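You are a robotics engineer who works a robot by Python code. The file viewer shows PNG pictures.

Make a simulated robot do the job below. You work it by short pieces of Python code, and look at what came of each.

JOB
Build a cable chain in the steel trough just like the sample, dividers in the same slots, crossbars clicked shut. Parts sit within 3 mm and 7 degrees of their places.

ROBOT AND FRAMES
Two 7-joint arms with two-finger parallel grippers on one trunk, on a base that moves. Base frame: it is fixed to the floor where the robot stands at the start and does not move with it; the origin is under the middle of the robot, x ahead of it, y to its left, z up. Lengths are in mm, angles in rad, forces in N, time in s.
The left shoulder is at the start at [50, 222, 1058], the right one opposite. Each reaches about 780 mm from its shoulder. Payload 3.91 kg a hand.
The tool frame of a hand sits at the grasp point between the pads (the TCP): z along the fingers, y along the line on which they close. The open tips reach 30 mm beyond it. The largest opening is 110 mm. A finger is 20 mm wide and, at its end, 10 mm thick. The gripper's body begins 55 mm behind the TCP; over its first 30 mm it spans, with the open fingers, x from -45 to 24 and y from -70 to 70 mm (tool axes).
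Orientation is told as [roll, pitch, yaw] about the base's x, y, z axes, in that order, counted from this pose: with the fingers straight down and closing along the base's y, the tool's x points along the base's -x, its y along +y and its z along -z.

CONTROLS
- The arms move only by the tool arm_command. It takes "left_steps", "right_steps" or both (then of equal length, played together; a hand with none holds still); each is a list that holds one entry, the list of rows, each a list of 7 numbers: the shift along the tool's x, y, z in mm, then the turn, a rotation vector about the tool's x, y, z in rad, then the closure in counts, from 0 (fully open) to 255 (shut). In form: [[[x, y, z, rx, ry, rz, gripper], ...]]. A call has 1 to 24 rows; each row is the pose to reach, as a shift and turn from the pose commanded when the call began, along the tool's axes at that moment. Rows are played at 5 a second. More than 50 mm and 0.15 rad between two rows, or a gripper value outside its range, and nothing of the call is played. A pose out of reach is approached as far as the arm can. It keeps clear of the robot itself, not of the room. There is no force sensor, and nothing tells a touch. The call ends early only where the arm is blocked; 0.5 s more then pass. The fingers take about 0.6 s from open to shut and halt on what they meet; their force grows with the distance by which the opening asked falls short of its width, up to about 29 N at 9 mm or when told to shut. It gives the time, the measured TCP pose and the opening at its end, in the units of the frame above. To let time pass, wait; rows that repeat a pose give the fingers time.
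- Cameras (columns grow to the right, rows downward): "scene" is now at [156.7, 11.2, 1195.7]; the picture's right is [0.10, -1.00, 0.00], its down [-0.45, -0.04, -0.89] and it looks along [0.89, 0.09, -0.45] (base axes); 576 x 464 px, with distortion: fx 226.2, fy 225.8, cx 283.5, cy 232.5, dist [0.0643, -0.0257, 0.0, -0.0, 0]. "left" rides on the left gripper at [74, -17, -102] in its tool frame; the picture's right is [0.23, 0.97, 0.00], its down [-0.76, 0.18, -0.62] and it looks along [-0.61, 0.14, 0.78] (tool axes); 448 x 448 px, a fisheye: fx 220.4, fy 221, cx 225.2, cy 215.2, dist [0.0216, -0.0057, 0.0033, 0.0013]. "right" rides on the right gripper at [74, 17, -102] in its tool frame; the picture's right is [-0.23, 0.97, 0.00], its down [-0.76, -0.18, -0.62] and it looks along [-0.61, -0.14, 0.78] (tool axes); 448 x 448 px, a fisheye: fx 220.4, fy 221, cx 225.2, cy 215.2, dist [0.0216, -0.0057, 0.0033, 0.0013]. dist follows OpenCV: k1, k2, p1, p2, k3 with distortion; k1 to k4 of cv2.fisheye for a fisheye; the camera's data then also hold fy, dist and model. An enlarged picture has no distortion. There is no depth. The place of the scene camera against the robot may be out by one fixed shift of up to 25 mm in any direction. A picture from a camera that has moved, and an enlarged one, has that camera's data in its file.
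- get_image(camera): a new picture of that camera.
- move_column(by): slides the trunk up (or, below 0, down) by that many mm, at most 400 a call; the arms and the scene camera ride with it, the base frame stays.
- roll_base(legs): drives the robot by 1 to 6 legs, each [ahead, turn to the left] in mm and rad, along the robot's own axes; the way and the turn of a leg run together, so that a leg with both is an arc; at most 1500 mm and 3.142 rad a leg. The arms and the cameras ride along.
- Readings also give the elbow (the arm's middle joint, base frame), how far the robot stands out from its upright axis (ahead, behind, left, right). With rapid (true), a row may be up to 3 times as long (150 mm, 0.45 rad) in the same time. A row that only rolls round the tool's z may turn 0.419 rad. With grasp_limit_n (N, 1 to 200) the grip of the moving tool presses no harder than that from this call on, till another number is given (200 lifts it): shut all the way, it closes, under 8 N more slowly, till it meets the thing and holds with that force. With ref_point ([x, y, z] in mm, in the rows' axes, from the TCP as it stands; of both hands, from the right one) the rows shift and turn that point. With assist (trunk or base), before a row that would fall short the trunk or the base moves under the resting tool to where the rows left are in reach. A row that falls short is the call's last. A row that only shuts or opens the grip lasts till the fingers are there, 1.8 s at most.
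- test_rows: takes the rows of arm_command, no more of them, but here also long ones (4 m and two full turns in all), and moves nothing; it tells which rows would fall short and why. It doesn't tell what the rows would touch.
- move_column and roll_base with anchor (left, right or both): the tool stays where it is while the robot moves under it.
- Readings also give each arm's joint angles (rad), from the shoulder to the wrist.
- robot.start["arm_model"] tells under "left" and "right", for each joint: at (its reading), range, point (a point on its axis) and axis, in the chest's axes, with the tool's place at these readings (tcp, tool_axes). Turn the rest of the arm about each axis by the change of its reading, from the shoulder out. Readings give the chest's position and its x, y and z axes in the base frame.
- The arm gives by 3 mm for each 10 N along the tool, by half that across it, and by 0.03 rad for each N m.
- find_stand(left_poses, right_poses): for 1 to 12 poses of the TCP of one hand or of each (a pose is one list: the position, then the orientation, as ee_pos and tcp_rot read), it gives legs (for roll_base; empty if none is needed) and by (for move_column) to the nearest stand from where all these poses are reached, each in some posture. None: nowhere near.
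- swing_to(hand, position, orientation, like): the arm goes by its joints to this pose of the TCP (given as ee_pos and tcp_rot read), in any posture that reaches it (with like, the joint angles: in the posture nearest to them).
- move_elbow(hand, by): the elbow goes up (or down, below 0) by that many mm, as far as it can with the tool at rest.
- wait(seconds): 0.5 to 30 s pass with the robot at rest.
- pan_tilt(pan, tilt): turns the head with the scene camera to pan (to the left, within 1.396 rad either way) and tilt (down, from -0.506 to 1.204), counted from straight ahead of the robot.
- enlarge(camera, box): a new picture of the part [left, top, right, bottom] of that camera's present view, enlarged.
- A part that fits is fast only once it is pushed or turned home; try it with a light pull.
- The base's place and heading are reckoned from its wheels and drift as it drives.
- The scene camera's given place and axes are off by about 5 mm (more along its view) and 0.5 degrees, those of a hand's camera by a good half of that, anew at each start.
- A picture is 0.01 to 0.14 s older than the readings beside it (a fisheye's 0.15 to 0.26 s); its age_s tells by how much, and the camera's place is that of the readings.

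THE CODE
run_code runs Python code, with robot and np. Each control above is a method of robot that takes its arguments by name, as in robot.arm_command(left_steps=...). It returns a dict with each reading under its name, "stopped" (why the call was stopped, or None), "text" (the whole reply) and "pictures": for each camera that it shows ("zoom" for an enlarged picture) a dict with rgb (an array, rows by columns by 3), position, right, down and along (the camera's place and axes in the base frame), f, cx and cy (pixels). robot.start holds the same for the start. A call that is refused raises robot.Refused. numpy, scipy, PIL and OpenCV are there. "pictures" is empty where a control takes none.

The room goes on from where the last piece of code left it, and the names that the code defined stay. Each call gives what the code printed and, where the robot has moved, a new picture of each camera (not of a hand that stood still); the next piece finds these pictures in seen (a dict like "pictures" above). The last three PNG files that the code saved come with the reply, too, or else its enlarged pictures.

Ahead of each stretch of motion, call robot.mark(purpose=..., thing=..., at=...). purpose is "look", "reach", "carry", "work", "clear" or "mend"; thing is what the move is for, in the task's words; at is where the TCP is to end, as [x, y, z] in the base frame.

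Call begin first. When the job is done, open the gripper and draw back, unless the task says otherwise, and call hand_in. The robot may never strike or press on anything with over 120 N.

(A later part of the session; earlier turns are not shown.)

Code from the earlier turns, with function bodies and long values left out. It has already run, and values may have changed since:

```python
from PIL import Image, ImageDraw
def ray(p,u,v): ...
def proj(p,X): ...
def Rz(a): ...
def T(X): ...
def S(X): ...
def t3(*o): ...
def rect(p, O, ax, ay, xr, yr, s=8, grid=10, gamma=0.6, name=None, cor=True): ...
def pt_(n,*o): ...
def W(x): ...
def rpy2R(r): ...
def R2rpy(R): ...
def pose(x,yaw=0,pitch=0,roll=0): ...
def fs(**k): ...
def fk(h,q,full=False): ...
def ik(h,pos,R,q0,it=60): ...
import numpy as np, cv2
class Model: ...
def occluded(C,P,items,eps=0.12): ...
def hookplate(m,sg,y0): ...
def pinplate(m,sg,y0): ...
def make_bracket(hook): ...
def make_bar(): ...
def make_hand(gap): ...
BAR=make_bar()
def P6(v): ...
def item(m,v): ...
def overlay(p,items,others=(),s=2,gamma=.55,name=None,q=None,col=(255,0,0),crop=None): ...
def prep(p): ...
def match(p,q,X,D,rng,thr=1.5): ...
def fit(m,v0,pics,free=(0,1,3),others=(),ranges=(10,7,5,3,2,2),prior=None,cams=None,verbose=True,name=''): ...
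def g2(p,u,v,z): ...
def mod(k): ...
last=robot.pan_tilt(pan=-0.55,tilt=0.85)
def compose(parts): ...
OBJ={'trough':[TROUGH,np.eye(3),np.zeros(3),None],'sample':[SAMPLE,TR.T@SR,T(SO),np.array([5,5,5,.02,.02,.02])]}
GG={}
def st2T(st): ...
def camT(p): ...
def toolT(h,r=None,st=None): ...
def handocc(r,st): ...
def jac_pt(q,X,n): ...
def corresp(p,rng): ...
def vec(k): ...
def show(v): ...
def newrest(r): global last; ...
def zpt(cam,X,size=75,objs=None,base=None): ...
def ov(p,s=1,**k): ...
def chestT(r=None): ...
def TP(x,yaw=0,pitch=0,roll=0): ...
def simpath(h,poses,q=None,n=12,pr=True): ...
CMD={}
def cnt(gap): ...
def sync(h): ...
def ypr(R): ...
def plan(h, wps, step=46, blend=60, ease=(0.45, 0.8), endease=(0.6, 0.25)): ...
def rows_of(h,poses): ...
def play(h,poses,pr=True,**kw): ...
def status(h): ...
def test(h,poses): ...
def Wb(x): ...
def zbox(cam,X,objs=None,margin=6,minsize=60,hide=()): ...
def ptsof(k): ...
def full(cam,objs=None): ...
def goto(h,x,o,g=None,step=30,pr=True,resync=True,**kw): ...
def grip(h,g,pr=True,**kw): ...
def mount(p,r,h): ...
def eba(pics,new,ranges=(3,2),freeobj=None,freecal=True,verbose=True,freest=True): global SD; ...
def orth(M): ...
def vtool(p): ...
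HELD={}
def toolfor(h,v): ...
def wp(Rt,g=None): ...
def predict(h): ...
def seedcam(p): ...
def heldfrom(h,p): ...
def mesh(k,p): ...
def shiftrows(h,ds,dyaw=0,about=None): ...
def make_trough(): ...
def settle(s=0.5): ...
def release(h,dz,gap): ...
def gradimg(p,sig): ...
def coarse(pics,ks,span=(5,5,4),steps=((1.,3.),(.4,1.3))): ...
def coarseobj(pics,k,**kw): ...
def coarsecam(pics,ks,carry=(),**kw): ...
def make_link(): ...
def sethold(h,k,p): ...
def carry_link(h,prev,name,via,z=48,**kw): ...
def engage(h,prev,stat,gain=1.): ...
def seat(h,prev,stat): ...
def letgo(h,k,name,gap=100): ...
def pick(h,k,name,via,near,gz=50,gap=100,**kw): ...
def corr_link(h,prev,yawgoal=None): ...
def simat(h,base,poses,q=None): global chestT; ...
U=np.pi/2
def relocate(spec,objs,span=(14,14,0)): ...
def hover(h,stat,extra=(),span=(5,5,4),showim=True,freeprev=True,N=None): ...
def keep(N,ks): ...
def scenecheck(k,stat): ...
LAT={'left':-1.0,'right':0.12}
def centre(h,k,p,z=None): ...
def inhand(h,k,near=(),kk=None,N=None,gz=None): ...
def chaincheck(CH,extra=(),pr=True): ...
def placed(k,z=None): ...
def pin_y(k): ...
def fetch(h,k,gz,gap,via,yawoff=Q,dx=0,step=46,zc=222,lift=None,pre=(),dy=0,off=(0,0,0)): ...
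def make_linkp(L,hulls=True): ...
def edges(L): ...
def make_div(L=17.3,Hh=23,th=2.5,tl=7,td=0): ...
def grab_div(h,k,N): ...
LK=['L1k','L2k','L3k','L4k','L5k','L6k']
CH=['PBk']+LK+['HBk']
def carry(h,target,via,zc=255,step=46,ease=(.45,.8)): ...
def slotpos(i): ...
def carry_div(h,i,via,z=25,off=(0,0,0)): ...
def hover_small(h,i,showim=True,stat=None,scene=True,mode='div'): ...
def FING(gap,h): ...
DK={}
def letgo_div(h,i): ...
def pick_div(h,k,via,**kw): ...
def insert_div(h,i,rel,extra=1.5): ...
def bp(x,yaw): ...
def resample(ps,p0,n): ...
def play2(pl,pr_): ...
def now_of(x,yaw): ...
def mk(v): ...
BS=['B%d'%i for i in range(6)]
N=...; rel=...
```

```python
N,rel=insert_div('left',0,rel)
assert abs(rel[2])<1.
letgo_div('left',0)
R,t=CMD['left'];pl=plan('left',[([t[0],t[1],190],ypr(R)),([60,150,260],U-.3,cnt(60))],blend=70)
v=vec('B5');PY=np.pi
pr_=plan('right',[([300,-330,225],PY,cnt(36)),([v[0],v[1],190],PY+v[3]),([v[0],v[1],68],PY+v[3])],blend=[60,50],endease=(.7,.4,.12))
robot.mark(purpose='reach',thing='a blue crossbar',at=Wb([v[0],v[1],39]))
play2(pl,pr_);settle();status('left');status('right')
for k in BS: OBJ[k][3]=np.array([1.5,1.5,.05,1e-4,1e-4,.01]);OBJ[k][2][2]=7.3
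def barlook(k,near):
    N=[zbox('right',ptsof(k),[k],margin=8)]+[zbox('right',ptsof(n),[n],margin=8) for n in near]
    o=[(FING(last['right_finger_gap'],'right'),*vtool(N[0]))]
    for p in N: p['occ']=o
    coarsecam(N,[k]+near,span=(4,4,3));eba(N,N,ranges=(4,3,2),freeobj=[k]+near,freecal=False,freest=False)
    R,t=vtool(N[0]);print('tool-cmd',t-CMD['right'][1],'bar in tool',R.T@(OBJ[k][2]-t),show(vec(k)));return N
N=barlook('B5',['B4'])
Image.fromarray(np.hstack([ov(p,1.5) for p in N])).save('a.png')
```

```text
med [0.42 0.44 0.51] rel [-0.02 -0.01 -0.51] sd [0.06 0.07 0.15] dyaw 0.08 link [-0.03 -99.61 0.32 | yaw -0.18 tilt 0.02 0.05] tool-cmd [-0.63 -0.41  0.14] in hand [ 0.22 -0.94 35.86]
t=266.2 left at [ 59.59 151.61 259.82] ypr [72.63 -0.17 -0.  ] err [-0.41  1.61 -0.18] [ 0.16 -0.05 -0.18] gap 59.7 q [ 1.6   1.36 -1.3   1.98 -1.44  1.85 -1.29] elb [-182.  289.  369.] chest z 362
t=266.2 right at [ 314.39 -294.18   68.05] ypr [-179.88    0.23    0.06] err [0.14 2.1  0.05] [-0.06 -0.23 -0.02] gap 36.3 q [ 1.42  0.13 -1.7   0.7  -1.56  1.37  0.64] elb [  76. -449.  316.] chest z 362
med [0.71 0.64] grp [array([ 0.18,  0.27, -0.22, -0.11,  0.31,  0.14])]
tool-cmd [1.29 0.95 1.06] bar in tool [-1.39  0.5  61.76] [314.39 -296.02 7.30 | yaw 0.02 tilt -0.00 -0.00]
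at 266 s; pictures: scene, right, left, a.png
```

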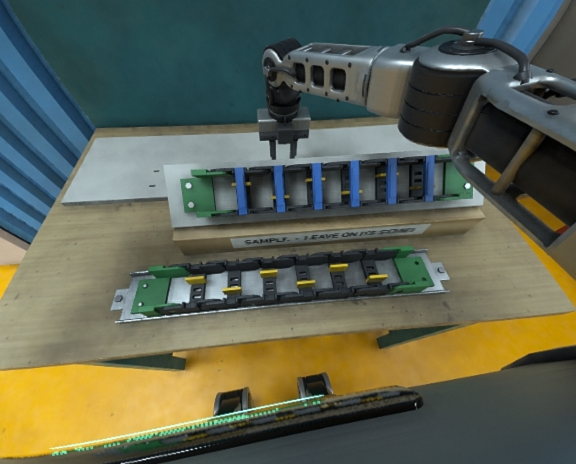

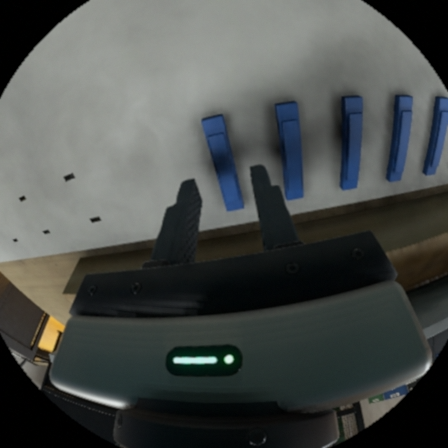

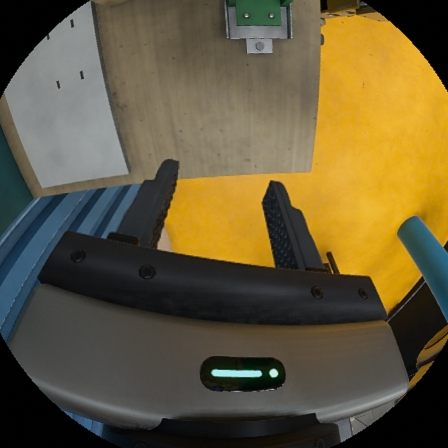

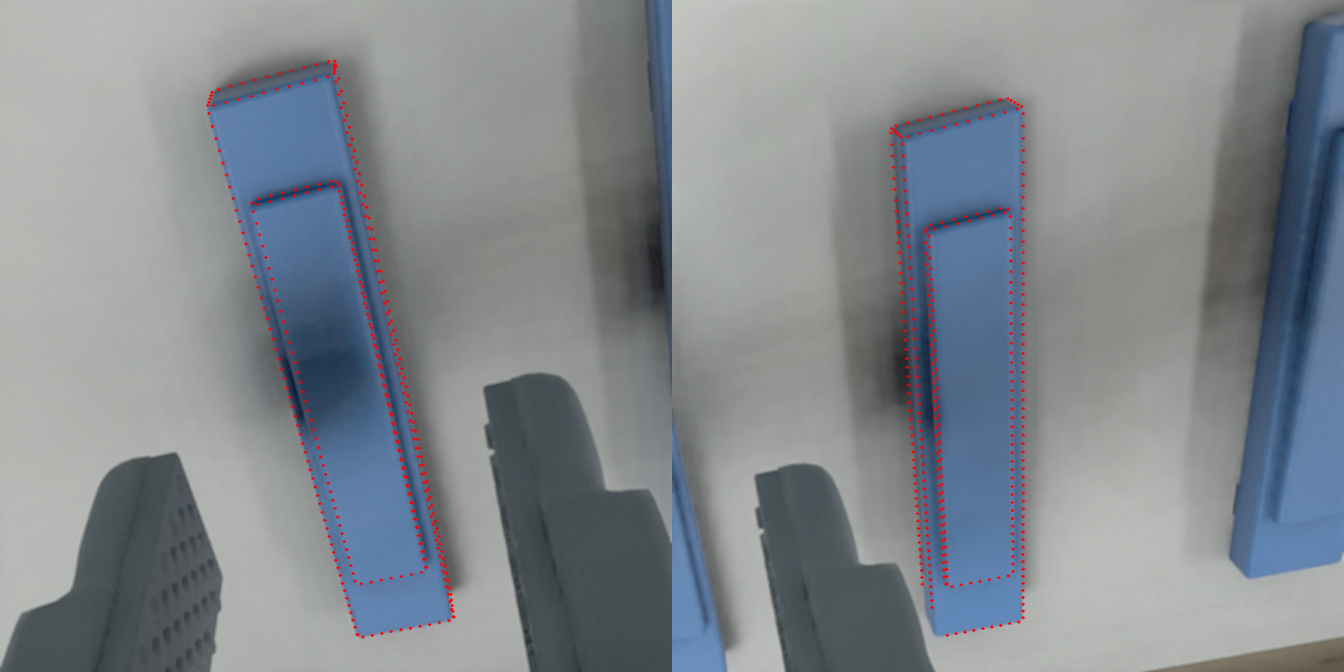

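```python
q=camT(N[0]);R,t=vtool(N[0])
for uv in [(176,453),(484,386),(222,582)]:
    o,d=ray(q,(uv[0]+.5)/1.5-.5,(uv[1]+.5)/1.5-.5);o=R.T@(o-t);d=R.T@d
    print([ (o+d*(z-o[2])/d[2]).round(1) for z in (28,30,32)])
pz=zbox('right',np.vstack([ptsof('B2')]),['B2'],margin=4);pz2=zbox('right',np.vstack([ptsof('B0'),ptsof('B1')]),['B0','B1'],margin=4)
Image.fromarray(np.hstack([cv2.resize((255*(x['rgb']/255.)**.7).astype(np.uint8),None,fx=1.5,fy=1.5,interpolation=cv2.INTER_CUBIC) for x in (pz,pz2)])).save('a.png')
```

```text
[array([  9. , -18.7,  28. ]), array([  8. , -19.3,  30. ]), array([  7. , -19.9,  32. ])]
[array([ 9.2, 19.5, 28. ]), array([ 8.2, 19.5, 30. ]), array([ 7.2, 19.5, 32. ])]
[array([-10.8, -18.9,  28. ]), array([-12.1, -19.4,  30. ]), array([-13.4, -20. ,  32. ])]
at 266 s; pictures: a.png
```

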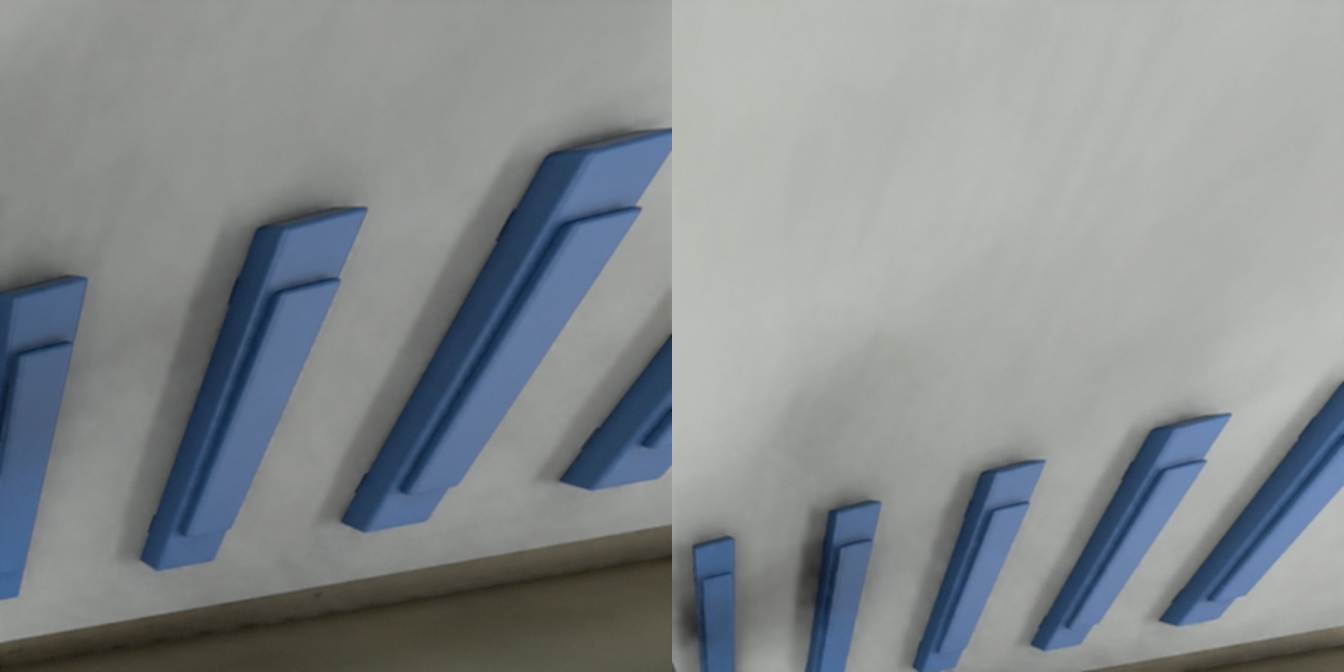

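```python
BZ=29.
def bar_inhand(k,near=()):
    h='right';seen[h]=robot.get_image(camera=h)['pictures'][h]
    kk=k+'k';OBJ[kk]=[BAR,OBJ[k][1].copy(),OBJ[k][2].copy(),np.array([3,3,1,.002,.004,.01])]
    N=[zbox(h,ptsof(kk),[kk],margin=8)]+[zbox(h,ptsof(n),[n],margin=8) for n in near];GG[N[0]['grp']]=np.zeros(6)
    def occ():
        o=[(FING(last[h+'_finger_gap'],h),*vtool(N[0]))]
        for p in N: p['occ']=o
    occ()
    if near: coarsecam(N[1:],near,span=(4,4,3));occ()
    centre(h,kk,N[0]);coarseobj(N[:1],kk,span=(4,.4,2),steps=((.4,2.),(.2,1.2)))
    eba(N,N,ranges=(4,3,2),freeobj=[kk],freecal=False,freest=False);sethold(h,kk,N[0]);R,t=vtool(N[0])
    print(show(vec(kk)),'in hand',HELD[h][2],'tool-cmd',t-CMD[h][1]);return N
R,t=vtool(N[0]);r=R.T@(OBJ['B5'][2]-t);d=R@(r-[-1,LAT['right'],BZ])
ps=shiftrows('right',[d*[1,1,0]*a+[0,0,d[2]*b] for a,b in ((.7,.3),(1,.62),(1,.86),(1,1))]);play('right',ps+[ps[-1][:2]+(255,)])
N=bar_inhand('B5',['B4'])
Image.fromarray(ov(N[0],2)).save('a.png')
```

```text
t=267.9 right at [ 313.62 -294.47   36.15] ypr [-179.77    0.23    0.06] err [-0.37  2.29  0.9 ] [-0.06 -0.23  0.1 ] gap 15.0 q [ 1.37  0.09 -1.7   0.62 -1.57  1.32  0.6 ] elb [  69. -438.  298.] chest z 361
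med [0.53 0.55] grp [array([-0.07, -0.43, -1.48,  0.13,  0.2 , -0.19])]
[314.37 -295.58 7.80 | yaw 0.11 tilt 0.01 -0.02] in hand [-0.92  0.08 30.26] tool-cmd [1.2  1.3  2.82]
at 268 s; pictures: scene, right, a.png
```

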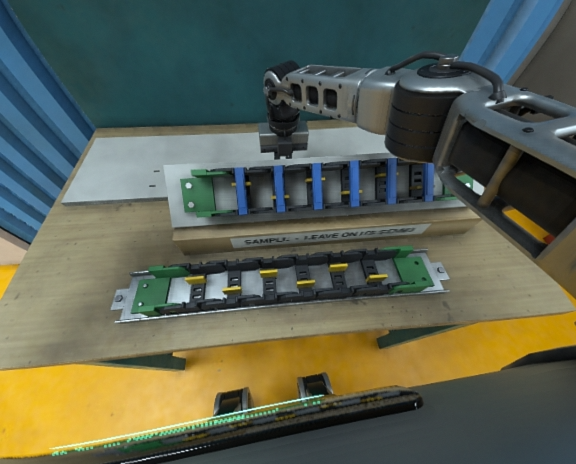

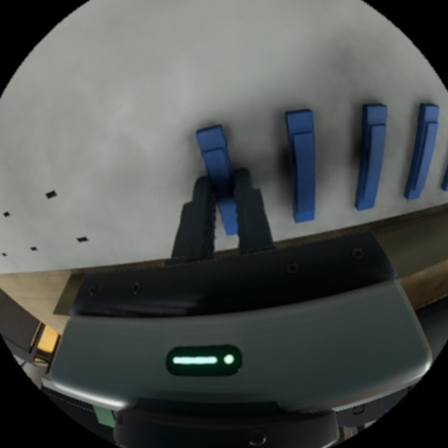

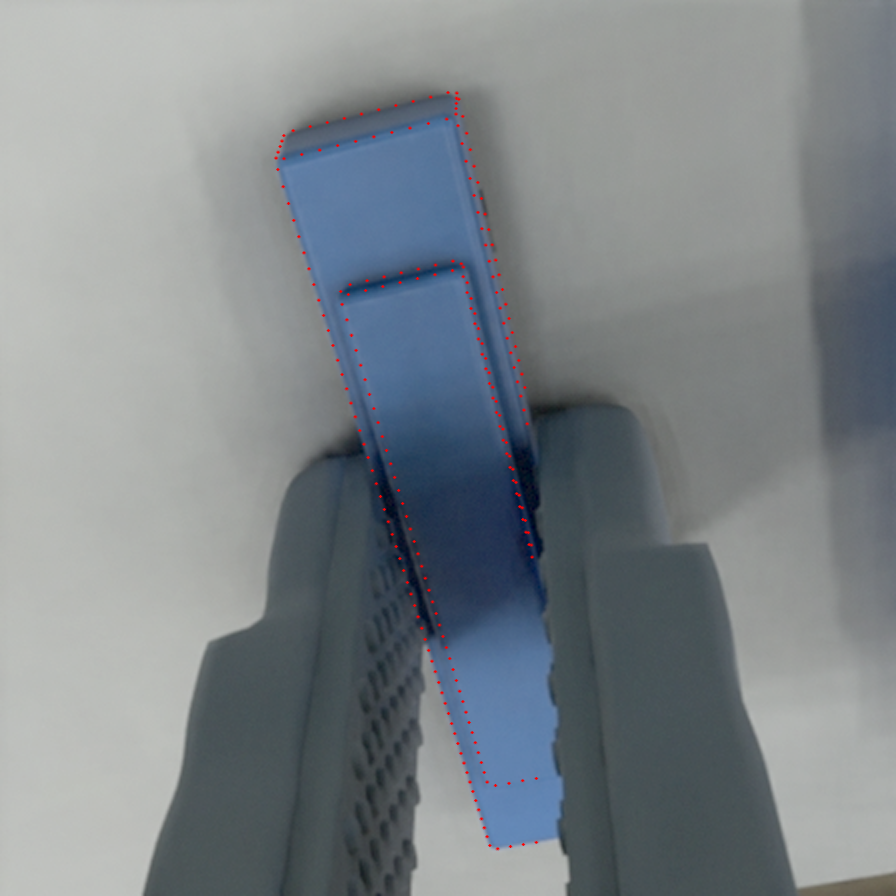

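```python
def carry_bar(i,z=53,via=(),xtop=0,off=(0,0,0)):
    h='right';_,Rl,tl,_=OBJ[LK[i]];yaw=vec(LK[i])[3];R,t=CMD[h];tgt=np.array([tl[0],tl[1],z])+off
    Rg,tg=toolfor(h,[*tgt,yaw,0,0]);o=ypr(Rg)
    w=[([t[0],t[1],235],ypr(R))]+list(via)+[([tg[0]+xtop,tg[1],228],o)]+([([tg[0]+xtop*.55,tg[1],140],o)] if xtop else [])+[wp((Rg,tg))]
    ps=plan(h,w,blend=[50]+[200]*len(via)+[50]+([30] if xtop else []),ease=(.2,.5,.85),endease=(.7,.4,.12))
    robot.mark(purpose='carry',thing='a blue crossbar, to link %d'%(i+1),at=Wb(toolfor(h,[tl[0],tl[1],34.2,yaw,0,0])[1]))
    play(h,ps);settle()
for i,k in DK.items(): OBJ[k][1:3]=OBJ[LK[i]][1].copy(),slotpos(i)
CMD['right']=(CMD['right'][0],CMD['right'][1]+[.6,.6,1.])
carry_bar(0)
N,rel=hover_small('right',0,mode='bar',stat=[DK[0]])
pz=zbox('scene',ptsof('B5k'),[],margin=4,minsize=45)
Image.fromarray(cv2.resize(pz['rgb'],None,fx=1.4,fy=1.4,interpolation=cv2.INTER_CUBIC)).save('b.png')
```

```text
t=271.8 right at [ -0.71 -99.42  82.34] ypr [-179.94    0.23   -0.05] err [-1.5   0.07 -0.92] [ 0.14 -0.05  0.13] gap 15.0 q [ 1.55 -0.15 -1.84  1.68 -1.62  1.31  1.89] elb [  68. -369.  350.] chest z 360
med [0.74 0.7  0.6 ] rel [-0.66 -1.13 20.1 ] sd [0.06 0.06 0.15] dyaw -0.59 link [0.05 -99.52 0.31 | yaw 0.63 tilt -0.01 0.06] tool-cmd [-1.03 -0.55  0.05] in hand [-0.37  0.6  28.7 ]
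at 272 s; pictures: scene, right, a.png, b.png
```

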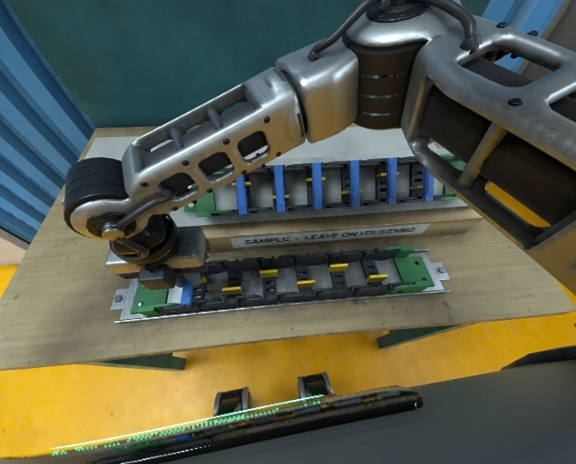

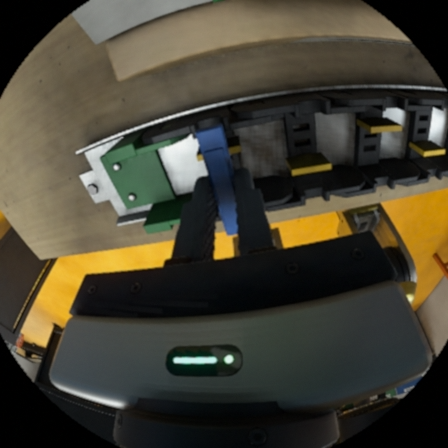

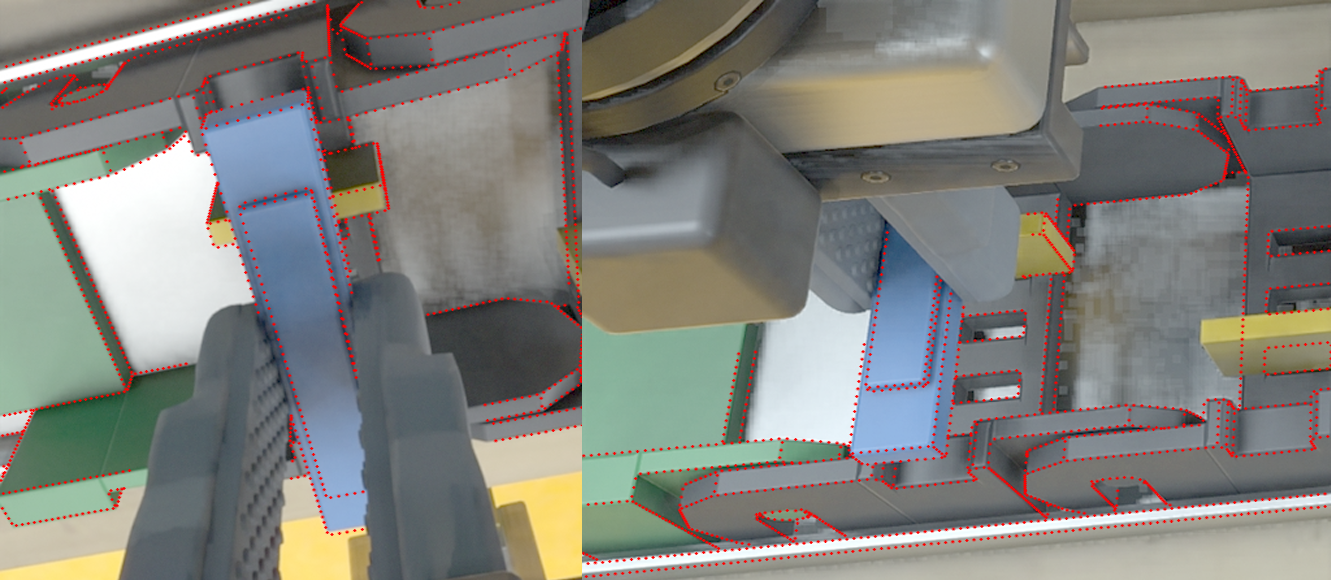

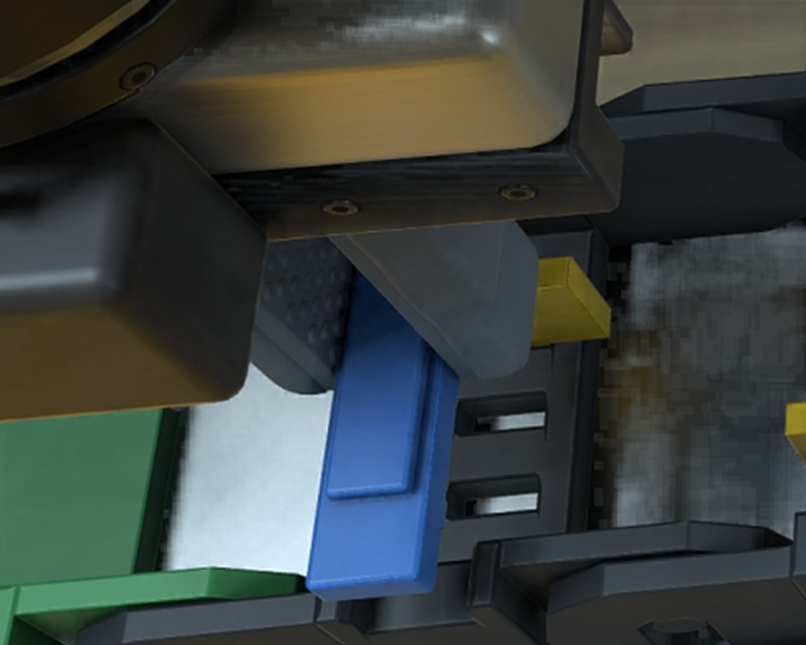

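```python
OBJ['L1k'][1:3]=P6([0.1,-99.6,.3,np.radians(-.15),0,0])
k='B5k';stat=['L1k','PBk','L2k','trough',DK[0]]
for ps_ in (N[:2],N[2:]):
    GG[ps_[0]['grp']]=np.zeros(6)
    for p in ps_: p['objs']=stat;p['hide']=[k]
    coarsecam(ps_,['L1k','L2k'],span=(3,3,2 if len(ps_)>1 else 0),steps=((.5,2.),(.25,1.2)))
    for s_ in ('L1k','L2k','PBk',DK[0]): OBJ[s_][3]=np.array([.4,.4,.1,.001,.001,.003])
    eba(ps_,ps_,ranges=(3,2,2),freeobj=['L1k','L2k','PBk',DK[0]],freecal=False,freest=False);print(show(vec('L1k')),show(vec('L2k')))
heldfrom('right',N[0]);print('pred',show(vec(k)))
o=[(FING(15,'right'),*vtool(N[0]))]
for p in N: p['occ']=o;p['objs']=stat+[k];p['hide']=[]
v1=fit(BAR,vec(k),N[:1],free=(0,1,2,3),ranges=(4,3,2),name='hand')
v2=fit(BAR,vec(k),N[2:],free=(0,1,3),ranges=(5,3,2),name='scene')
OBJ[k][1:3]=P6(v1)
Image.fromarray(np.hstack([ov(N[0],2,gamma=.45),ov(N[2],2.6,gamma=.45)[300:1196,300:1196]])).save('a.png')
```

```text
med [0.55 0.51] grp [array([-0.47,  0.85, -0.82, -0.35, -0.12,  0.12])]
[0.45 -99.55 0.30 | yaw 0.36 tilt 0.01 -0.00] [0.63 -169.32 0.29 | yaw 0.07 tilt 0.00 -0.09]
med [0.46] grp [array([ 0.23,  0.24,  0.32,  0.61, -0.18, -0.59])]
[-0.01 -99.56 0.30 | yaw 0.53 tilt 0.01 -0.01] [0.32 -169.61 0.28 | yaw 0.11 tilt 0.01 -0.08]
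pred [-1.01 -99.94 52.67 | yaw 0.10 tilt 0.02 0.06]
hand fit [  -0.95 -100.15   52.83] [0.08 0.02 0.06] n 218 med 0.33
scene fit [ -0.01 -99.76  52.67] [0.6  0.02 0.06] n 153 med 0.35
at 272 s; pictures: a.png
```

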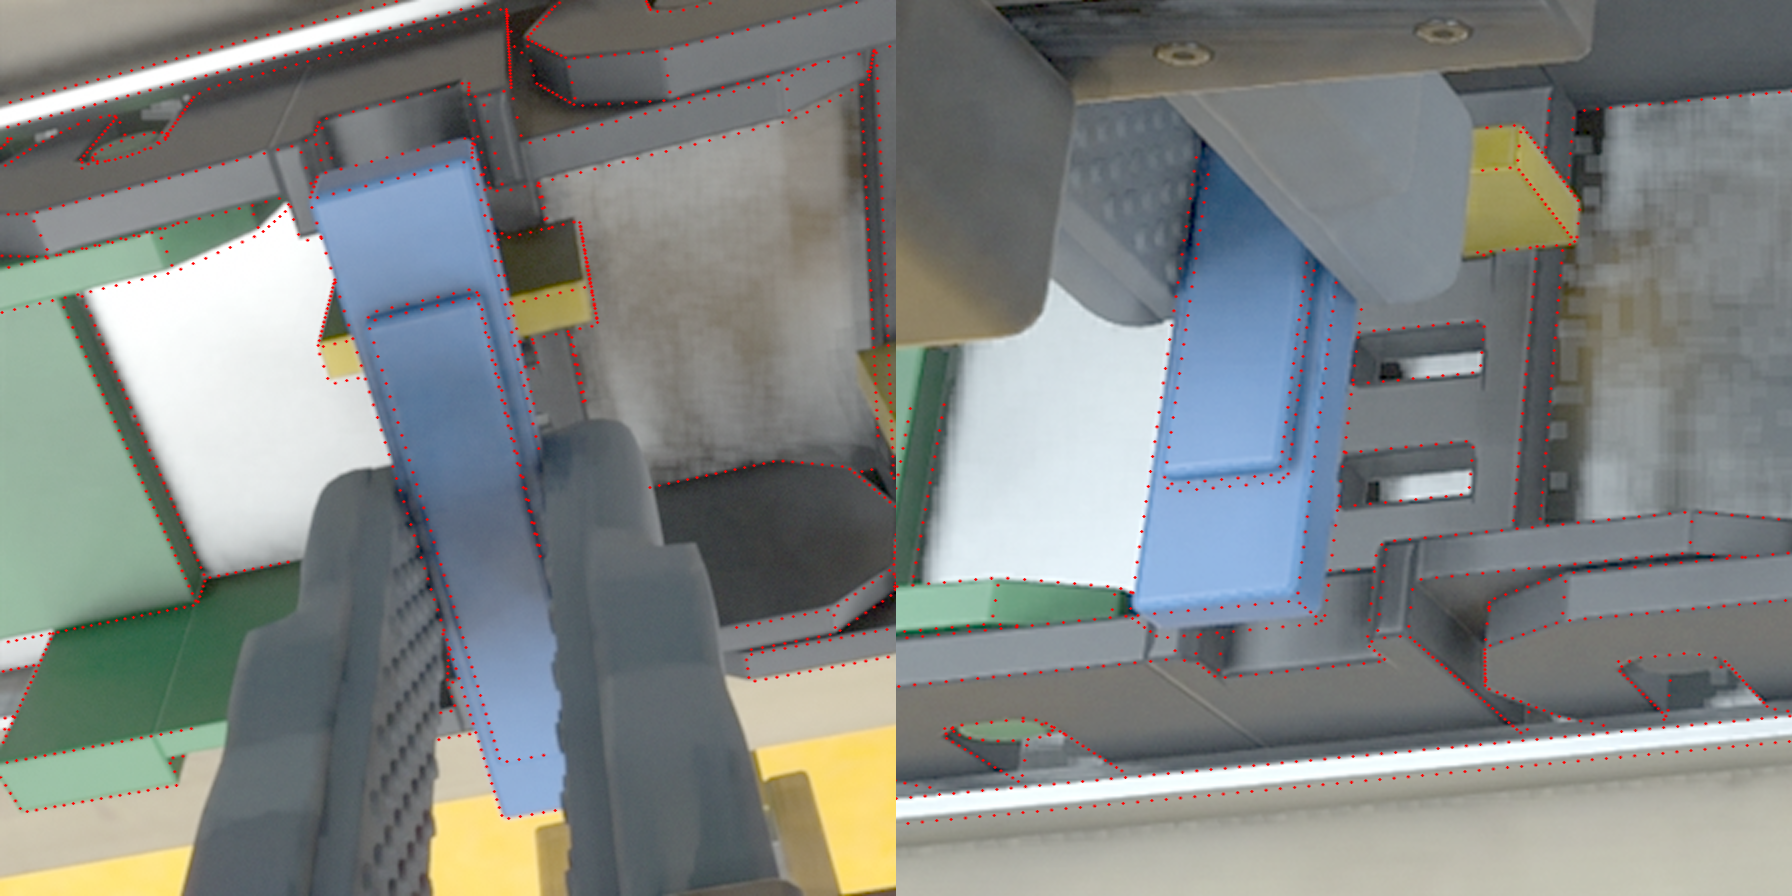

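```python
def make_bar():
    m=Model();m.box(-41.55,41.55,-7.85,7.85,0,7.9);m.box(-29.6,29.6,-5.5,5.5,7.9,10.1);return m
BAR=make_bar()
for k in OBJ:
    if k[0]=='B': OBJ[k][0]=BAR
HELD['right']=HELD['right'][:2]+(np.array([-.3,.15,28.8]),)
d=np.array([.45,.65,0]);n=20+3.
play('right',shiftrows('right',[d+[0,0,-n*f] for f in (.15,.35,.55,.72,.88,1)],np.radians(.25)),pr=False);settle()
N,rel=hover_small('right',0,mode='bar',stat=[DK[0]])
```

```text
med [0.7  0.65 0.55] rel [ 0.01  0.1  -0.34] sd [0.06 0.05 0.15] dyaw 0.02 link [-0.04 -99.24 0.29 | yaw 0.13 tilt -0.04 0.00] tool-cmd [-0.87 -0.06  3.69] in hand [-0.51  0.21 29.8 ]
at 274 s; pictures: scene, right, a.png
```

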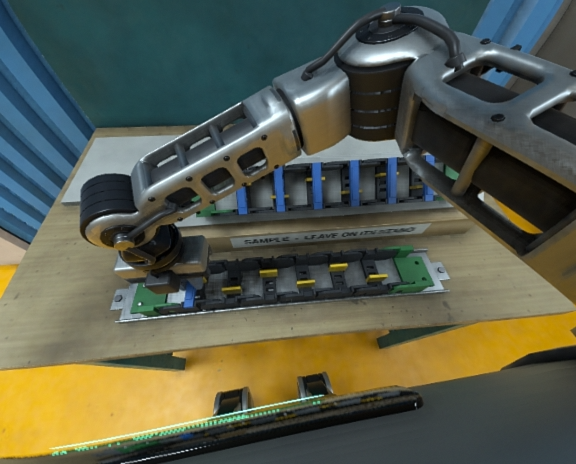

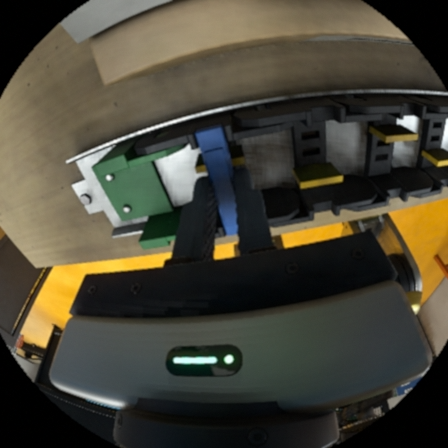

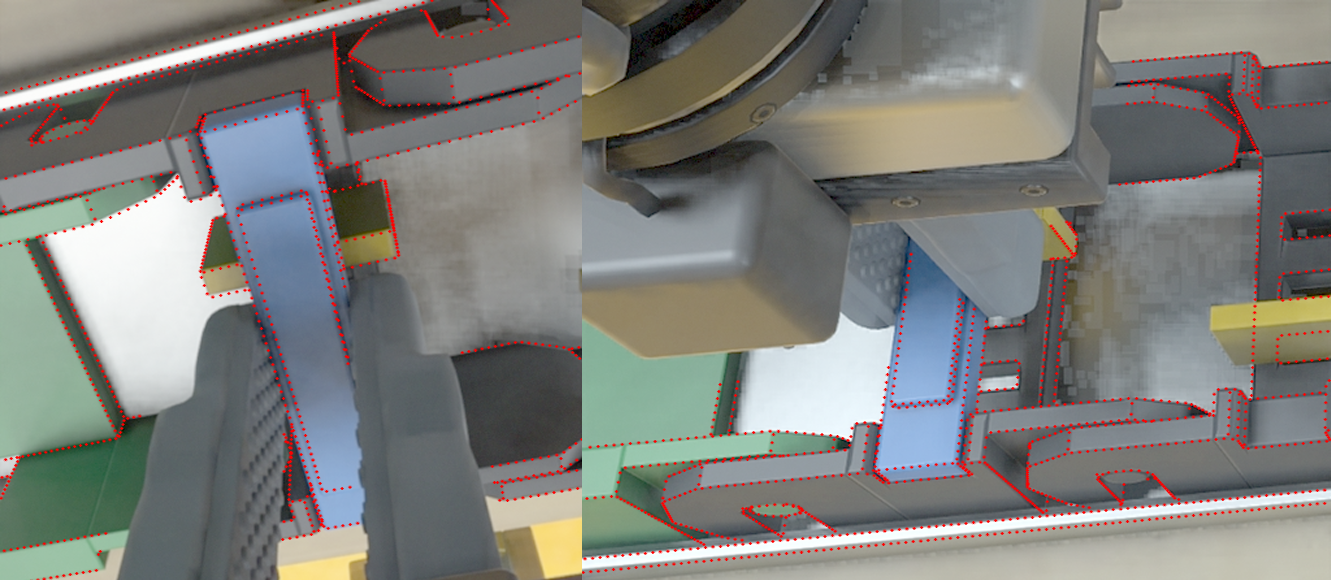

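```python
def pulltest(i,N0,lift=2.5):
    h='right';k=HELD[h][0];lk=LK[i];f=full(h);j=CH.index(lk)
    pre=vec(lk);far=[CH[j-1],'trough']
    box=[OBJ[lk][2]+[a,b,z] for a in (-48,48) for b in (-58,58) for z in (0,45)]
    N=[zbox(h,[OBJ[k][2]+[a,b,z] for a in (-44,44) for b in (-14,14) for z in (-10,10)],[]),zbox(h,box,[]),zbox('scene',box,[])]
    return N
robot.mark(purpose='work',thing='the crossbar of link 1: press till it clicks, then a light pull',at=Wb(CMD['right'][1]))
Nseat=N
play('right',shiftrows('right',[(0,0,-3),(0,0,-5.5),(0,0,-5.5),(0,0,0),(0,0,4),(0,0,6.3)]));settle()
Npull=pulltest(0,N)
Image.fromarray(np.hstack([np.vstack([(255*(p['rgb'][:448]/255.)**.55).astype(np.uint8) for p in ps_]) for ps_ in ((Nseat[0],Npull[0]),(Nseat[2],Npull[2]))])).save('a.png')
```

```text
t=276.0 right at [ -0.06 -98.13  63.94] ypr [-179.88    0.23   -0.05] err [-1.3   0.71 -2.62] [ 0.14 -0.05 -0.06] gap 15.0 q [ 1.52 -0.16 -1.87  1.65 -1.65  1.28  1.89] elb [  65. -365.  340.] chest z 359
at 277 s; pictures: scene, a.png
```

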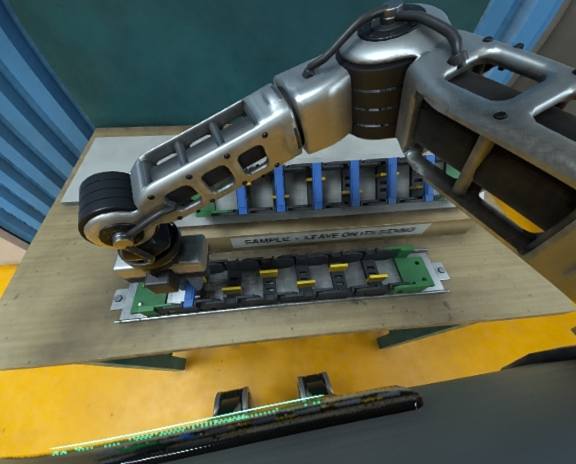

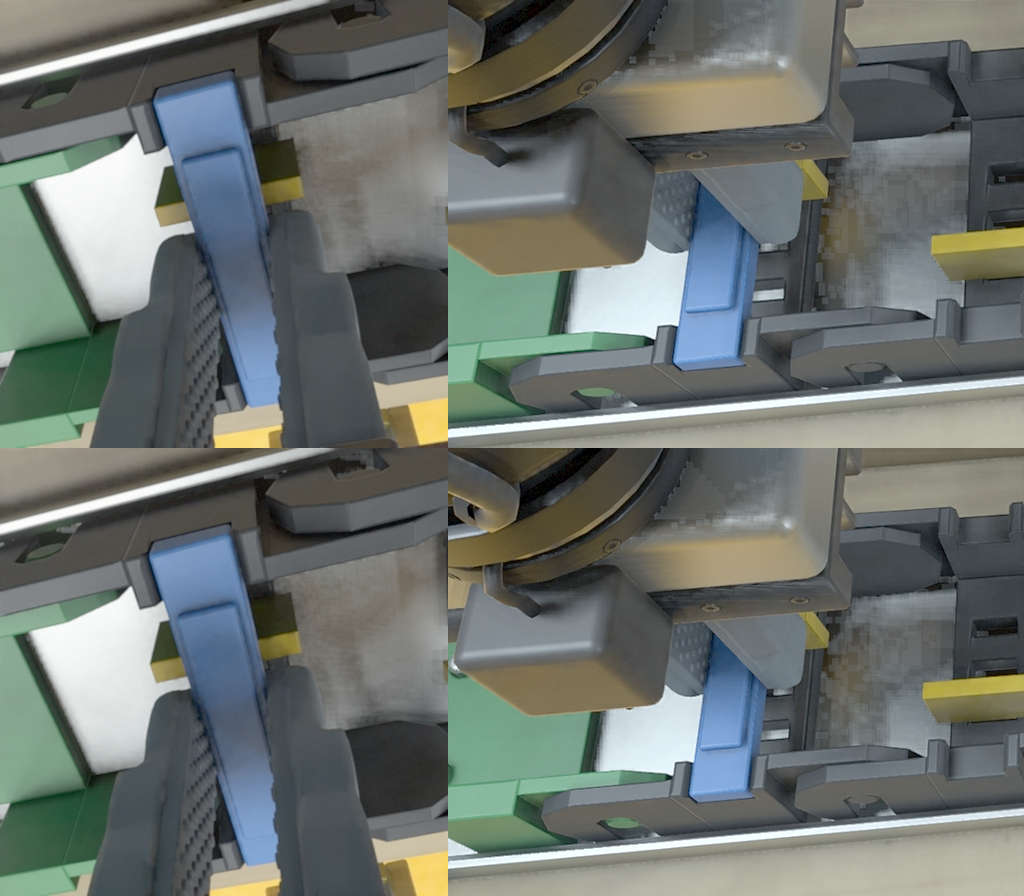

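```python
def warp_to(p,q):
    # resample zoom q into the pixel grid of zoom p (same camera axes)
    s=q['f']/p['f'];H,W_=p['rgb'].shape[:2];M=np.array([[s,0,q['cx']-s*p['cx']],[0,s,q['cy']-s*p['cy']]])
    return cv2.warpAffine(q['rgb'],M,(W_,H),flags=cv2.INTER_CUBIC|cv2.WARP_INVERSE_MAP)
def flow_at(p,q,X,r=14):
    a=cv2.cvtColor(p['rgb'],cv2.COLOR_RGB2GRAY);b=cv2.cvtColor(warp_to(p,q),cv2.COLOR_RGB2GRAY);a,b=[(255*(x/255.)**.55).astype(np.uint8) for x in (a,b)]
    cam=camT(p);uv=proj(cam,X).astype(np.float32);v,st,_=cv2.calcOpticalFlowPyrLK(a,b,uv,None,winSize=(2*r+1,2*r+1),maxLevel=2)
    dz=proj(cam,np.array(X)+[0,0,1])-uv;f=v-uv
    return [(f[j].round(1).tolist(),round(float(f[j]@dz[j]/(dz[j]@dz[j])),1)) for j in range(len(X))]
y=-99.3
print('hand: bar',flow_at(Nseat[0],Npull[0],[[41,y+7,42],[30,y,44]]),'link',flow_at(Nseat[0],Npull[0],[[32,y+13,42],[42,y-13,42],[-32,y+11,42]]),'bracket',flow_at(Nseat[0],Npull[0],[[-32,-42,8],[34,-75,40]]))
print('scene: bar',flow_at(Nseat[2],Npull[2],[[-30,y,44]]),'link',flow_at(Nseat[2],Npull[2],[[-32,y+13,42],[-42,y+41,42],[-32,y-13,42]]),'L2',flow_at(Nseat[2],Npull[2],[[-42,y-29,42],[-32,y-57,42],[-14,y-53,34]]))
print(Nseat[0]['position'],Npull[0]['position'],Nseat[2]['position'],Npull[2]['position'])
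```

```text
hand: bar [([0.10000000149011612, 0.0], -0.0), ([4.900000095367432, -1.0], -0.8)] link [([0.0, 0.30000001192092896], 0.2), ([0.4000000059604645, -0.0], -0.0), ([0.30000001192092896, 0.30000001192092896], 0.1)] bracket [([0.800000011920929, -4.5], -2.3), ([-14.899999618530273, 3.0], 4.5)]
scene: bar [([-4.599999904632568, -2.0999999046325684], 2.8)] link [([-2.799999952316284, -1.100000023841858], 1.6), ([-3.200000047683716, -2.0], 1.9), ([-1.7000000476837158, -2.0999999046325684], 1.6)] L2 [([0.4000000059604645, -1.600000023841858], 0.6), ([1.600000023841858, -0.5], -0.4), ([1.100000023841858, -0.800000011920929], 0.0)]
[ 768.5  589.5 1032.8] [ 768.1  588.5 1036.2] [ 524.6  496.7 1310.1] [ 525.2  497.1 1310. ]
at 277 s; pictures: none, as the robot has not moved
```

```python
BK={}
def letgo_bar(i,down):
    k=HELD['right'][0];BK[i]=k;_,Rl,tl,_=OBJ[LK[i]];OBJ[k][1:3]=Rl.copy(),tl+[0,0,34.1];OBJ[k][3]=np.array([.5,.5,.2,.002,.002,.005]);t=CMD['right'][1]
    robot.mark(purpose='clear',thing='the crossbar of link %d'%(i+1),at=Wb([t[0],t[1],222]))
    play('right',release('right',-down,30),pr=False)
BOFF=np.array([0.,-.3,0])
def pick_bar(k,near,xtop=0,gz=30.3):
    h='right';R,t=CMD[h];v=vec(k);o=PY+v[3];c=np.array([v[0],v[1],7.3+gz])+BOFF
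    w=([([t[0]+xtop*.55,t[1],140],ypr(R))] if xtop else [])+[([t[0]+xtop,t[1],222],ypr(R),cnt(36)),([c[0],c[1],210],o),(c,o)]
    ps=plan(h,w,blend=([30] if xtop else [])+[55,60],endease=(.7,.4,.12))
    robot.mark(purpose='reach',thing='a blue crossbar',at=Wb(c))
    r=play(h,ps+[ps[-1][:2]+(255,)]);assert not r['stopped'] and 14<last[h+'_finger_gap']<16.5
    N=bar_inhand(k,near);Image.fromarray(ov(N[0],1)).save('b.png');return N
letgo_bar(0,2.9)
N=pick_bar('B4',['B3'])
carry_bar(1,z=51,off=(.8,.3,0))
N,rel=hover_small('right',1,mode='bar',stat=[DK[1],DK[0],BK[0]])
```

```text
t=281.6 right at [ 312.2  -347.7    36.95] ypr [-179.77    0.11   -0.05] err [-2.2   2.88 -0.65] [ 0.05 -0.11  0.22] gap 14.8 q [ 1.38  0.26 -1.71  0.77 -1.57  1.31  0.59] elb [  71. -487.  302.] chest z 359
med [0.45 0.59] grp [array([ 0.07, -1.74,  0.28,  0.48,  0.12, -0.24])]
[314.44 -350.31 8.18 | yaw 0.12 tilt 0.02 0.01] in hand [ 0.36  0.29 28.61] tool-cmd [-0.31  0.54 -0.82]
t=285.5 right at [  -0.89 -169.21   78.34] ypr [-179.77    0.11   -0.05] err [-1.66 -0.19 -1.27] [ 0.05 -0.13 -0.04] gap 14.8 q [ 1.55  0.07 -1.87  1.93 -1.7   1.3   1.93] elb [  78. -438.  349.] chest z 360
med [0.61 0.65 0.48] rel [-1.54 -0.84 15.64] sd [0.06 0.05 0.15] dyaw 0.01 link [0.43 -169.62 0.26 | yaw 0.05 tilt 0.01 -0.10] tool-cmd [-2.11 -1.22 -0.08] in hand [ 0.08  0.27 29.43]
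at 286 s; pictures: scene, right, b.png, a.png
```

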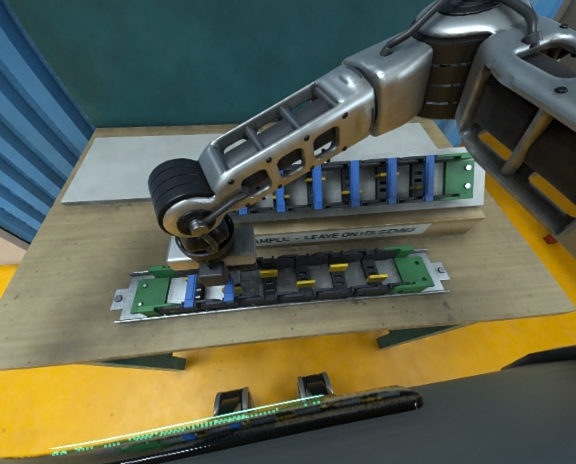

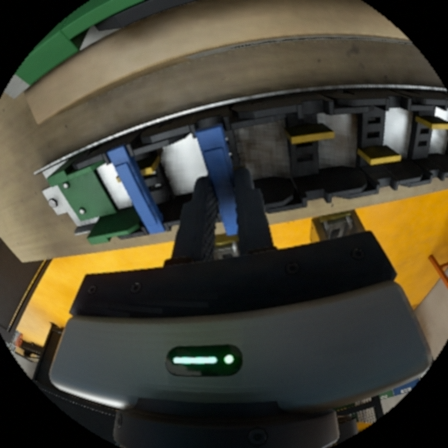

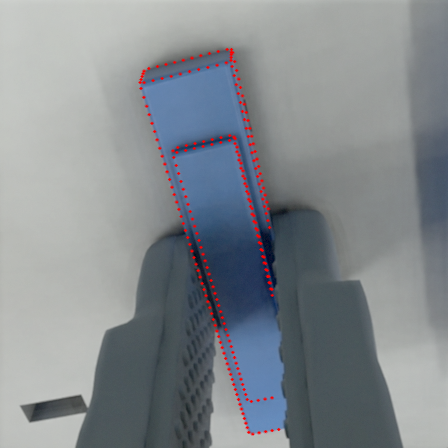

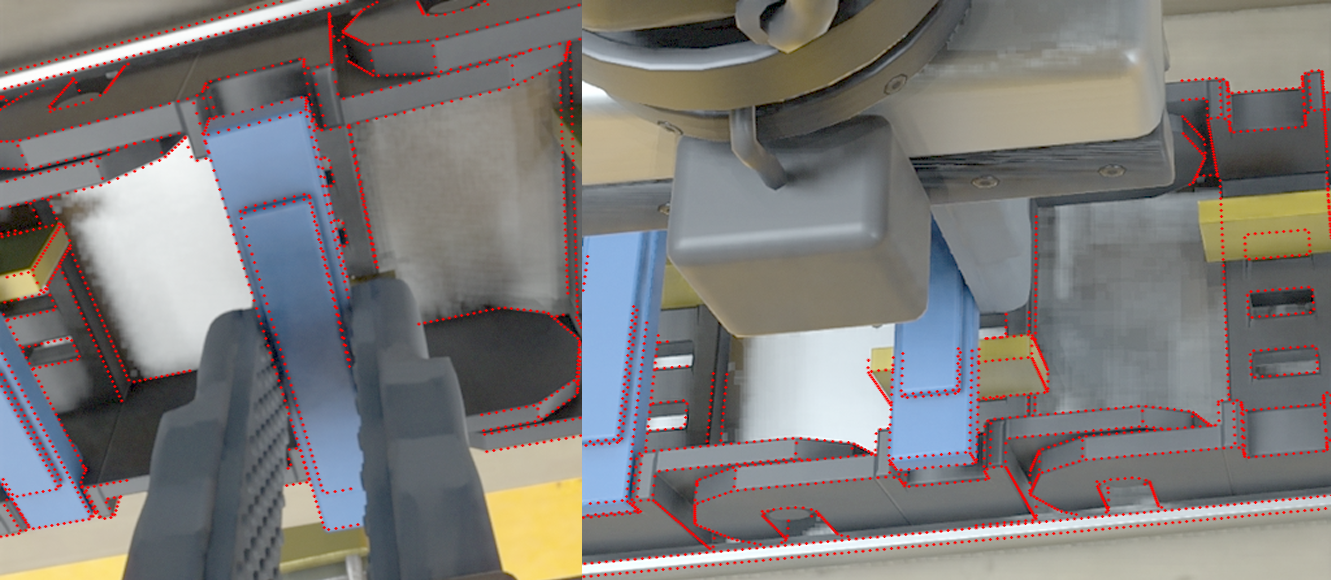

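```python
def seat_bar(i,rel,stat):
    d=-rel*[.85,.9,0];n=rel[2]+2.5
    play('right',shiftrows('right',[d+[0,0,-n*f] for f in (.06,.25,.5,.72,.9,1)]),pr=False);settle()
    return hover_small('right',i,mode='bar',stat=stat,showim=False)
def click(i,Ns,stat,base,press=9.,lift=2.5):
    # base: the tool-cmd height in free air
    h='right';k=HELD[h][0];lk=LK[i];defl=vtool(Ns[0])[1][2]-CMD[h][1][2]-base
    robot.mark(purpose='work',thing='the crossbar of link %d: press till it clicks, then a light pull'%(i+1),at=Wb(CMD[h][1]))
    a=defl-press;b=defl+lift
    play(h,shiftrows(h,[(0,0,a*.55),(0,0,a),(0,0,a),(0,0,0),(0,0,b*.7),(0,0,b)]),pr=False);settle()
    box=[OBJ[lk][2]+[x,y,z] for x in (-48,48) for y in (-58,58) for z in (0,45)]
    Np=[zbox(h,[OBJ[k][2]+[x,y,z] for x in (-44,44) for y in (-14,14) for z in (-10,10)],[]),zbox(h,box,[])];ps_=zbox('scene',box,[])
    q0=camT(Ns[0]);cams=[dict(q0,f=p['f'],cx=p['cx'],cy=p['cy']) for p in Np];j=CH.index(lk);names=[k,lk,CH[j-1],'trough']
    for p in Np: p['occ']=Ns[0]['occ']
    out={}
    for nme in names[:3]:
        oth=[tuple(OBJ[s][:3]) for s in set(Ns[0]['objs']) if s!=nme];v=vec(nme);best=None
        ref=fit(OBJ[nme][0],v,Ns[:2],free=(0,1,2),others=oth,ranges=(3,2),verbose=False)
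        for z0 in (0,-lift):
            w=fit(OBJ[nme][0],ref+[0,0,z0,0,0,0],Np,free=(0,1,2),others=oth,ranges=(6,4,2),cams=cams,verbose=False);sc=0
            m=OBJ[nme][0];P,D,I=m.samples();R,t=P6(w);X=P@R.T+t
            for p,q in zip(Np,cams):
                vis=~occluded(q['position'],X,[(m,R,t)]+oth+p['occ'])
                if vis.any(): ok,uv,n,ww=match(p,q,X[vis],D[vis]@R.T,1.5);sc+=(ww*ok*(np.abs(((proj(q,X[vis])-uv)*n).sum(1))<.8)).sum()
            if best is None or sc>best[0]: best=(sc,w-ref)
        out[nme]=best[1][:3]
    print('deflection %.1f; moved against the hand:'%defl,out)
    Image.fromarray(np.hstack([(255*(x[:448]/255.)**.55).astype(np.uint8) for x in (Ns[0]['rgb'],warp_to(Ns[0],Np[0]),ps_['rgb'])])).save('a.png')
    return abs(out[lk][2])<.8 and out[CH[j-1]][2]<-1.2,out
base=vtool(N[0])[1][2]-CMD['right'][1][2]
st=[DK[1],DK[0],BK[0]];N,rel=seat_bar(1,rel,st)
if abs(rel[2])<1.2: ok,out=click(1,N,st,base);print(ok)
```

```text
med [0.66 0.65 0.51] rel [ 0.03  0.01 -0.25] sd [0.06 0.05 0.14] dyaw 0.00 link [0.49 -169.52 0.28 | yaw 0.21 tilt 0.02 -0.06] tool-cmd [-1.49 -1.06  2.4 ] in hand [-0.12  0.14 29.63]
deflection 2.5; moved against the hand: {'B4k': array([-0.  ,  0.01,  0.  ]), 'L2k': array([ 0.08, -0.07, -0.05]), 'L1k': array([-0.35,  0.47, -2.04])}
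True
at 290 s; pictures: scene, right, a.png
```

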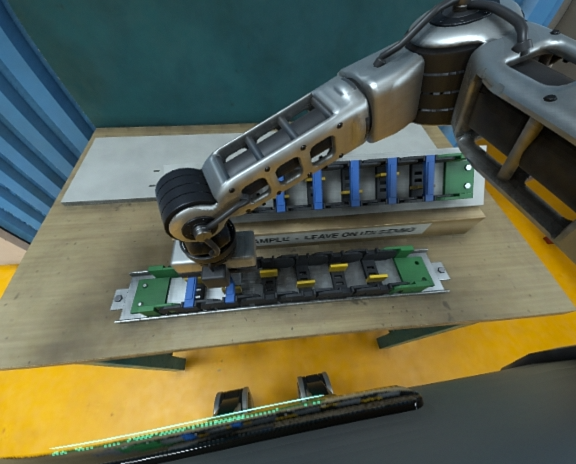

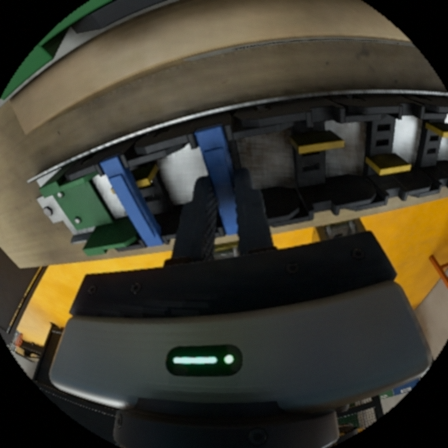

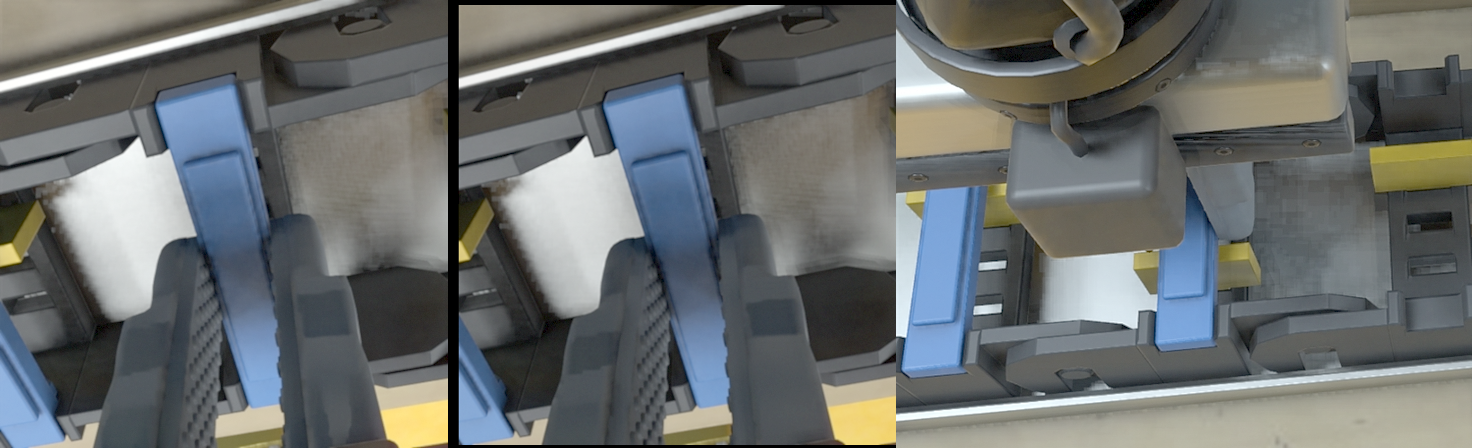

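```python
letgo_bar(1,3.)
N=pick_bar('B3',['B2'],gz=31.6)
carry_bar(2,z=52,off=(1.5,.9,0))
st=[DK[2],DK[1],DK[3],BK[1]]
N,rel=hover_small('right',2,mode='bar',stat=st)
```

```text
t=295.0 right at [ 314.76 -403.08   37.75] ypr [-179.77    0.23   -0.11] err [ 0.47  1.7  -1.15] [ 0.11 -0.23  0.18] gap 14.9 q [ 1.38  0.39 -1.72  0.84 -1.56  1.29  0.52] elb [  64. -525.  307.] chest z 362
med [0.38 0.65] grp [array([-0.07, -1.51, -0.05,  0.25,  0.39, -0.66])]
[315.18 -404.57 8.75 | yaw -0.30 tilt 0.01 -0.02] in hand [ 0.21  0.32 29.61] tool-cmd [ 0.63  0.48 -0.55]
t=299.0 right at [  -1.13 -238.51   80.24] ypr [-179.77    0.23   -0.11] err [-2.39  0.08 -1.37] [ 0.05 -0.16 -0.09] gap 14.9 q [ 1.55  0.32 -1.89  2.14 -1.77  1.31  1.91] elb [  74. -505.  349.] chest z 362
med [0.62 0.56 0.57] rel [-0.26 -0.48 16.68] sd [0.06 0.05 0.13] dyaw -0.13 link [-0.26 -239.84 0.37 | yaw -0.15 tilt -0.06 -0.03] tool-cmd [-2.05 -1.23 -0.6 ] in hand [ 0.24  0.51 29.75]
at 299 s; pictures: scene, right, b.png, a.png
```

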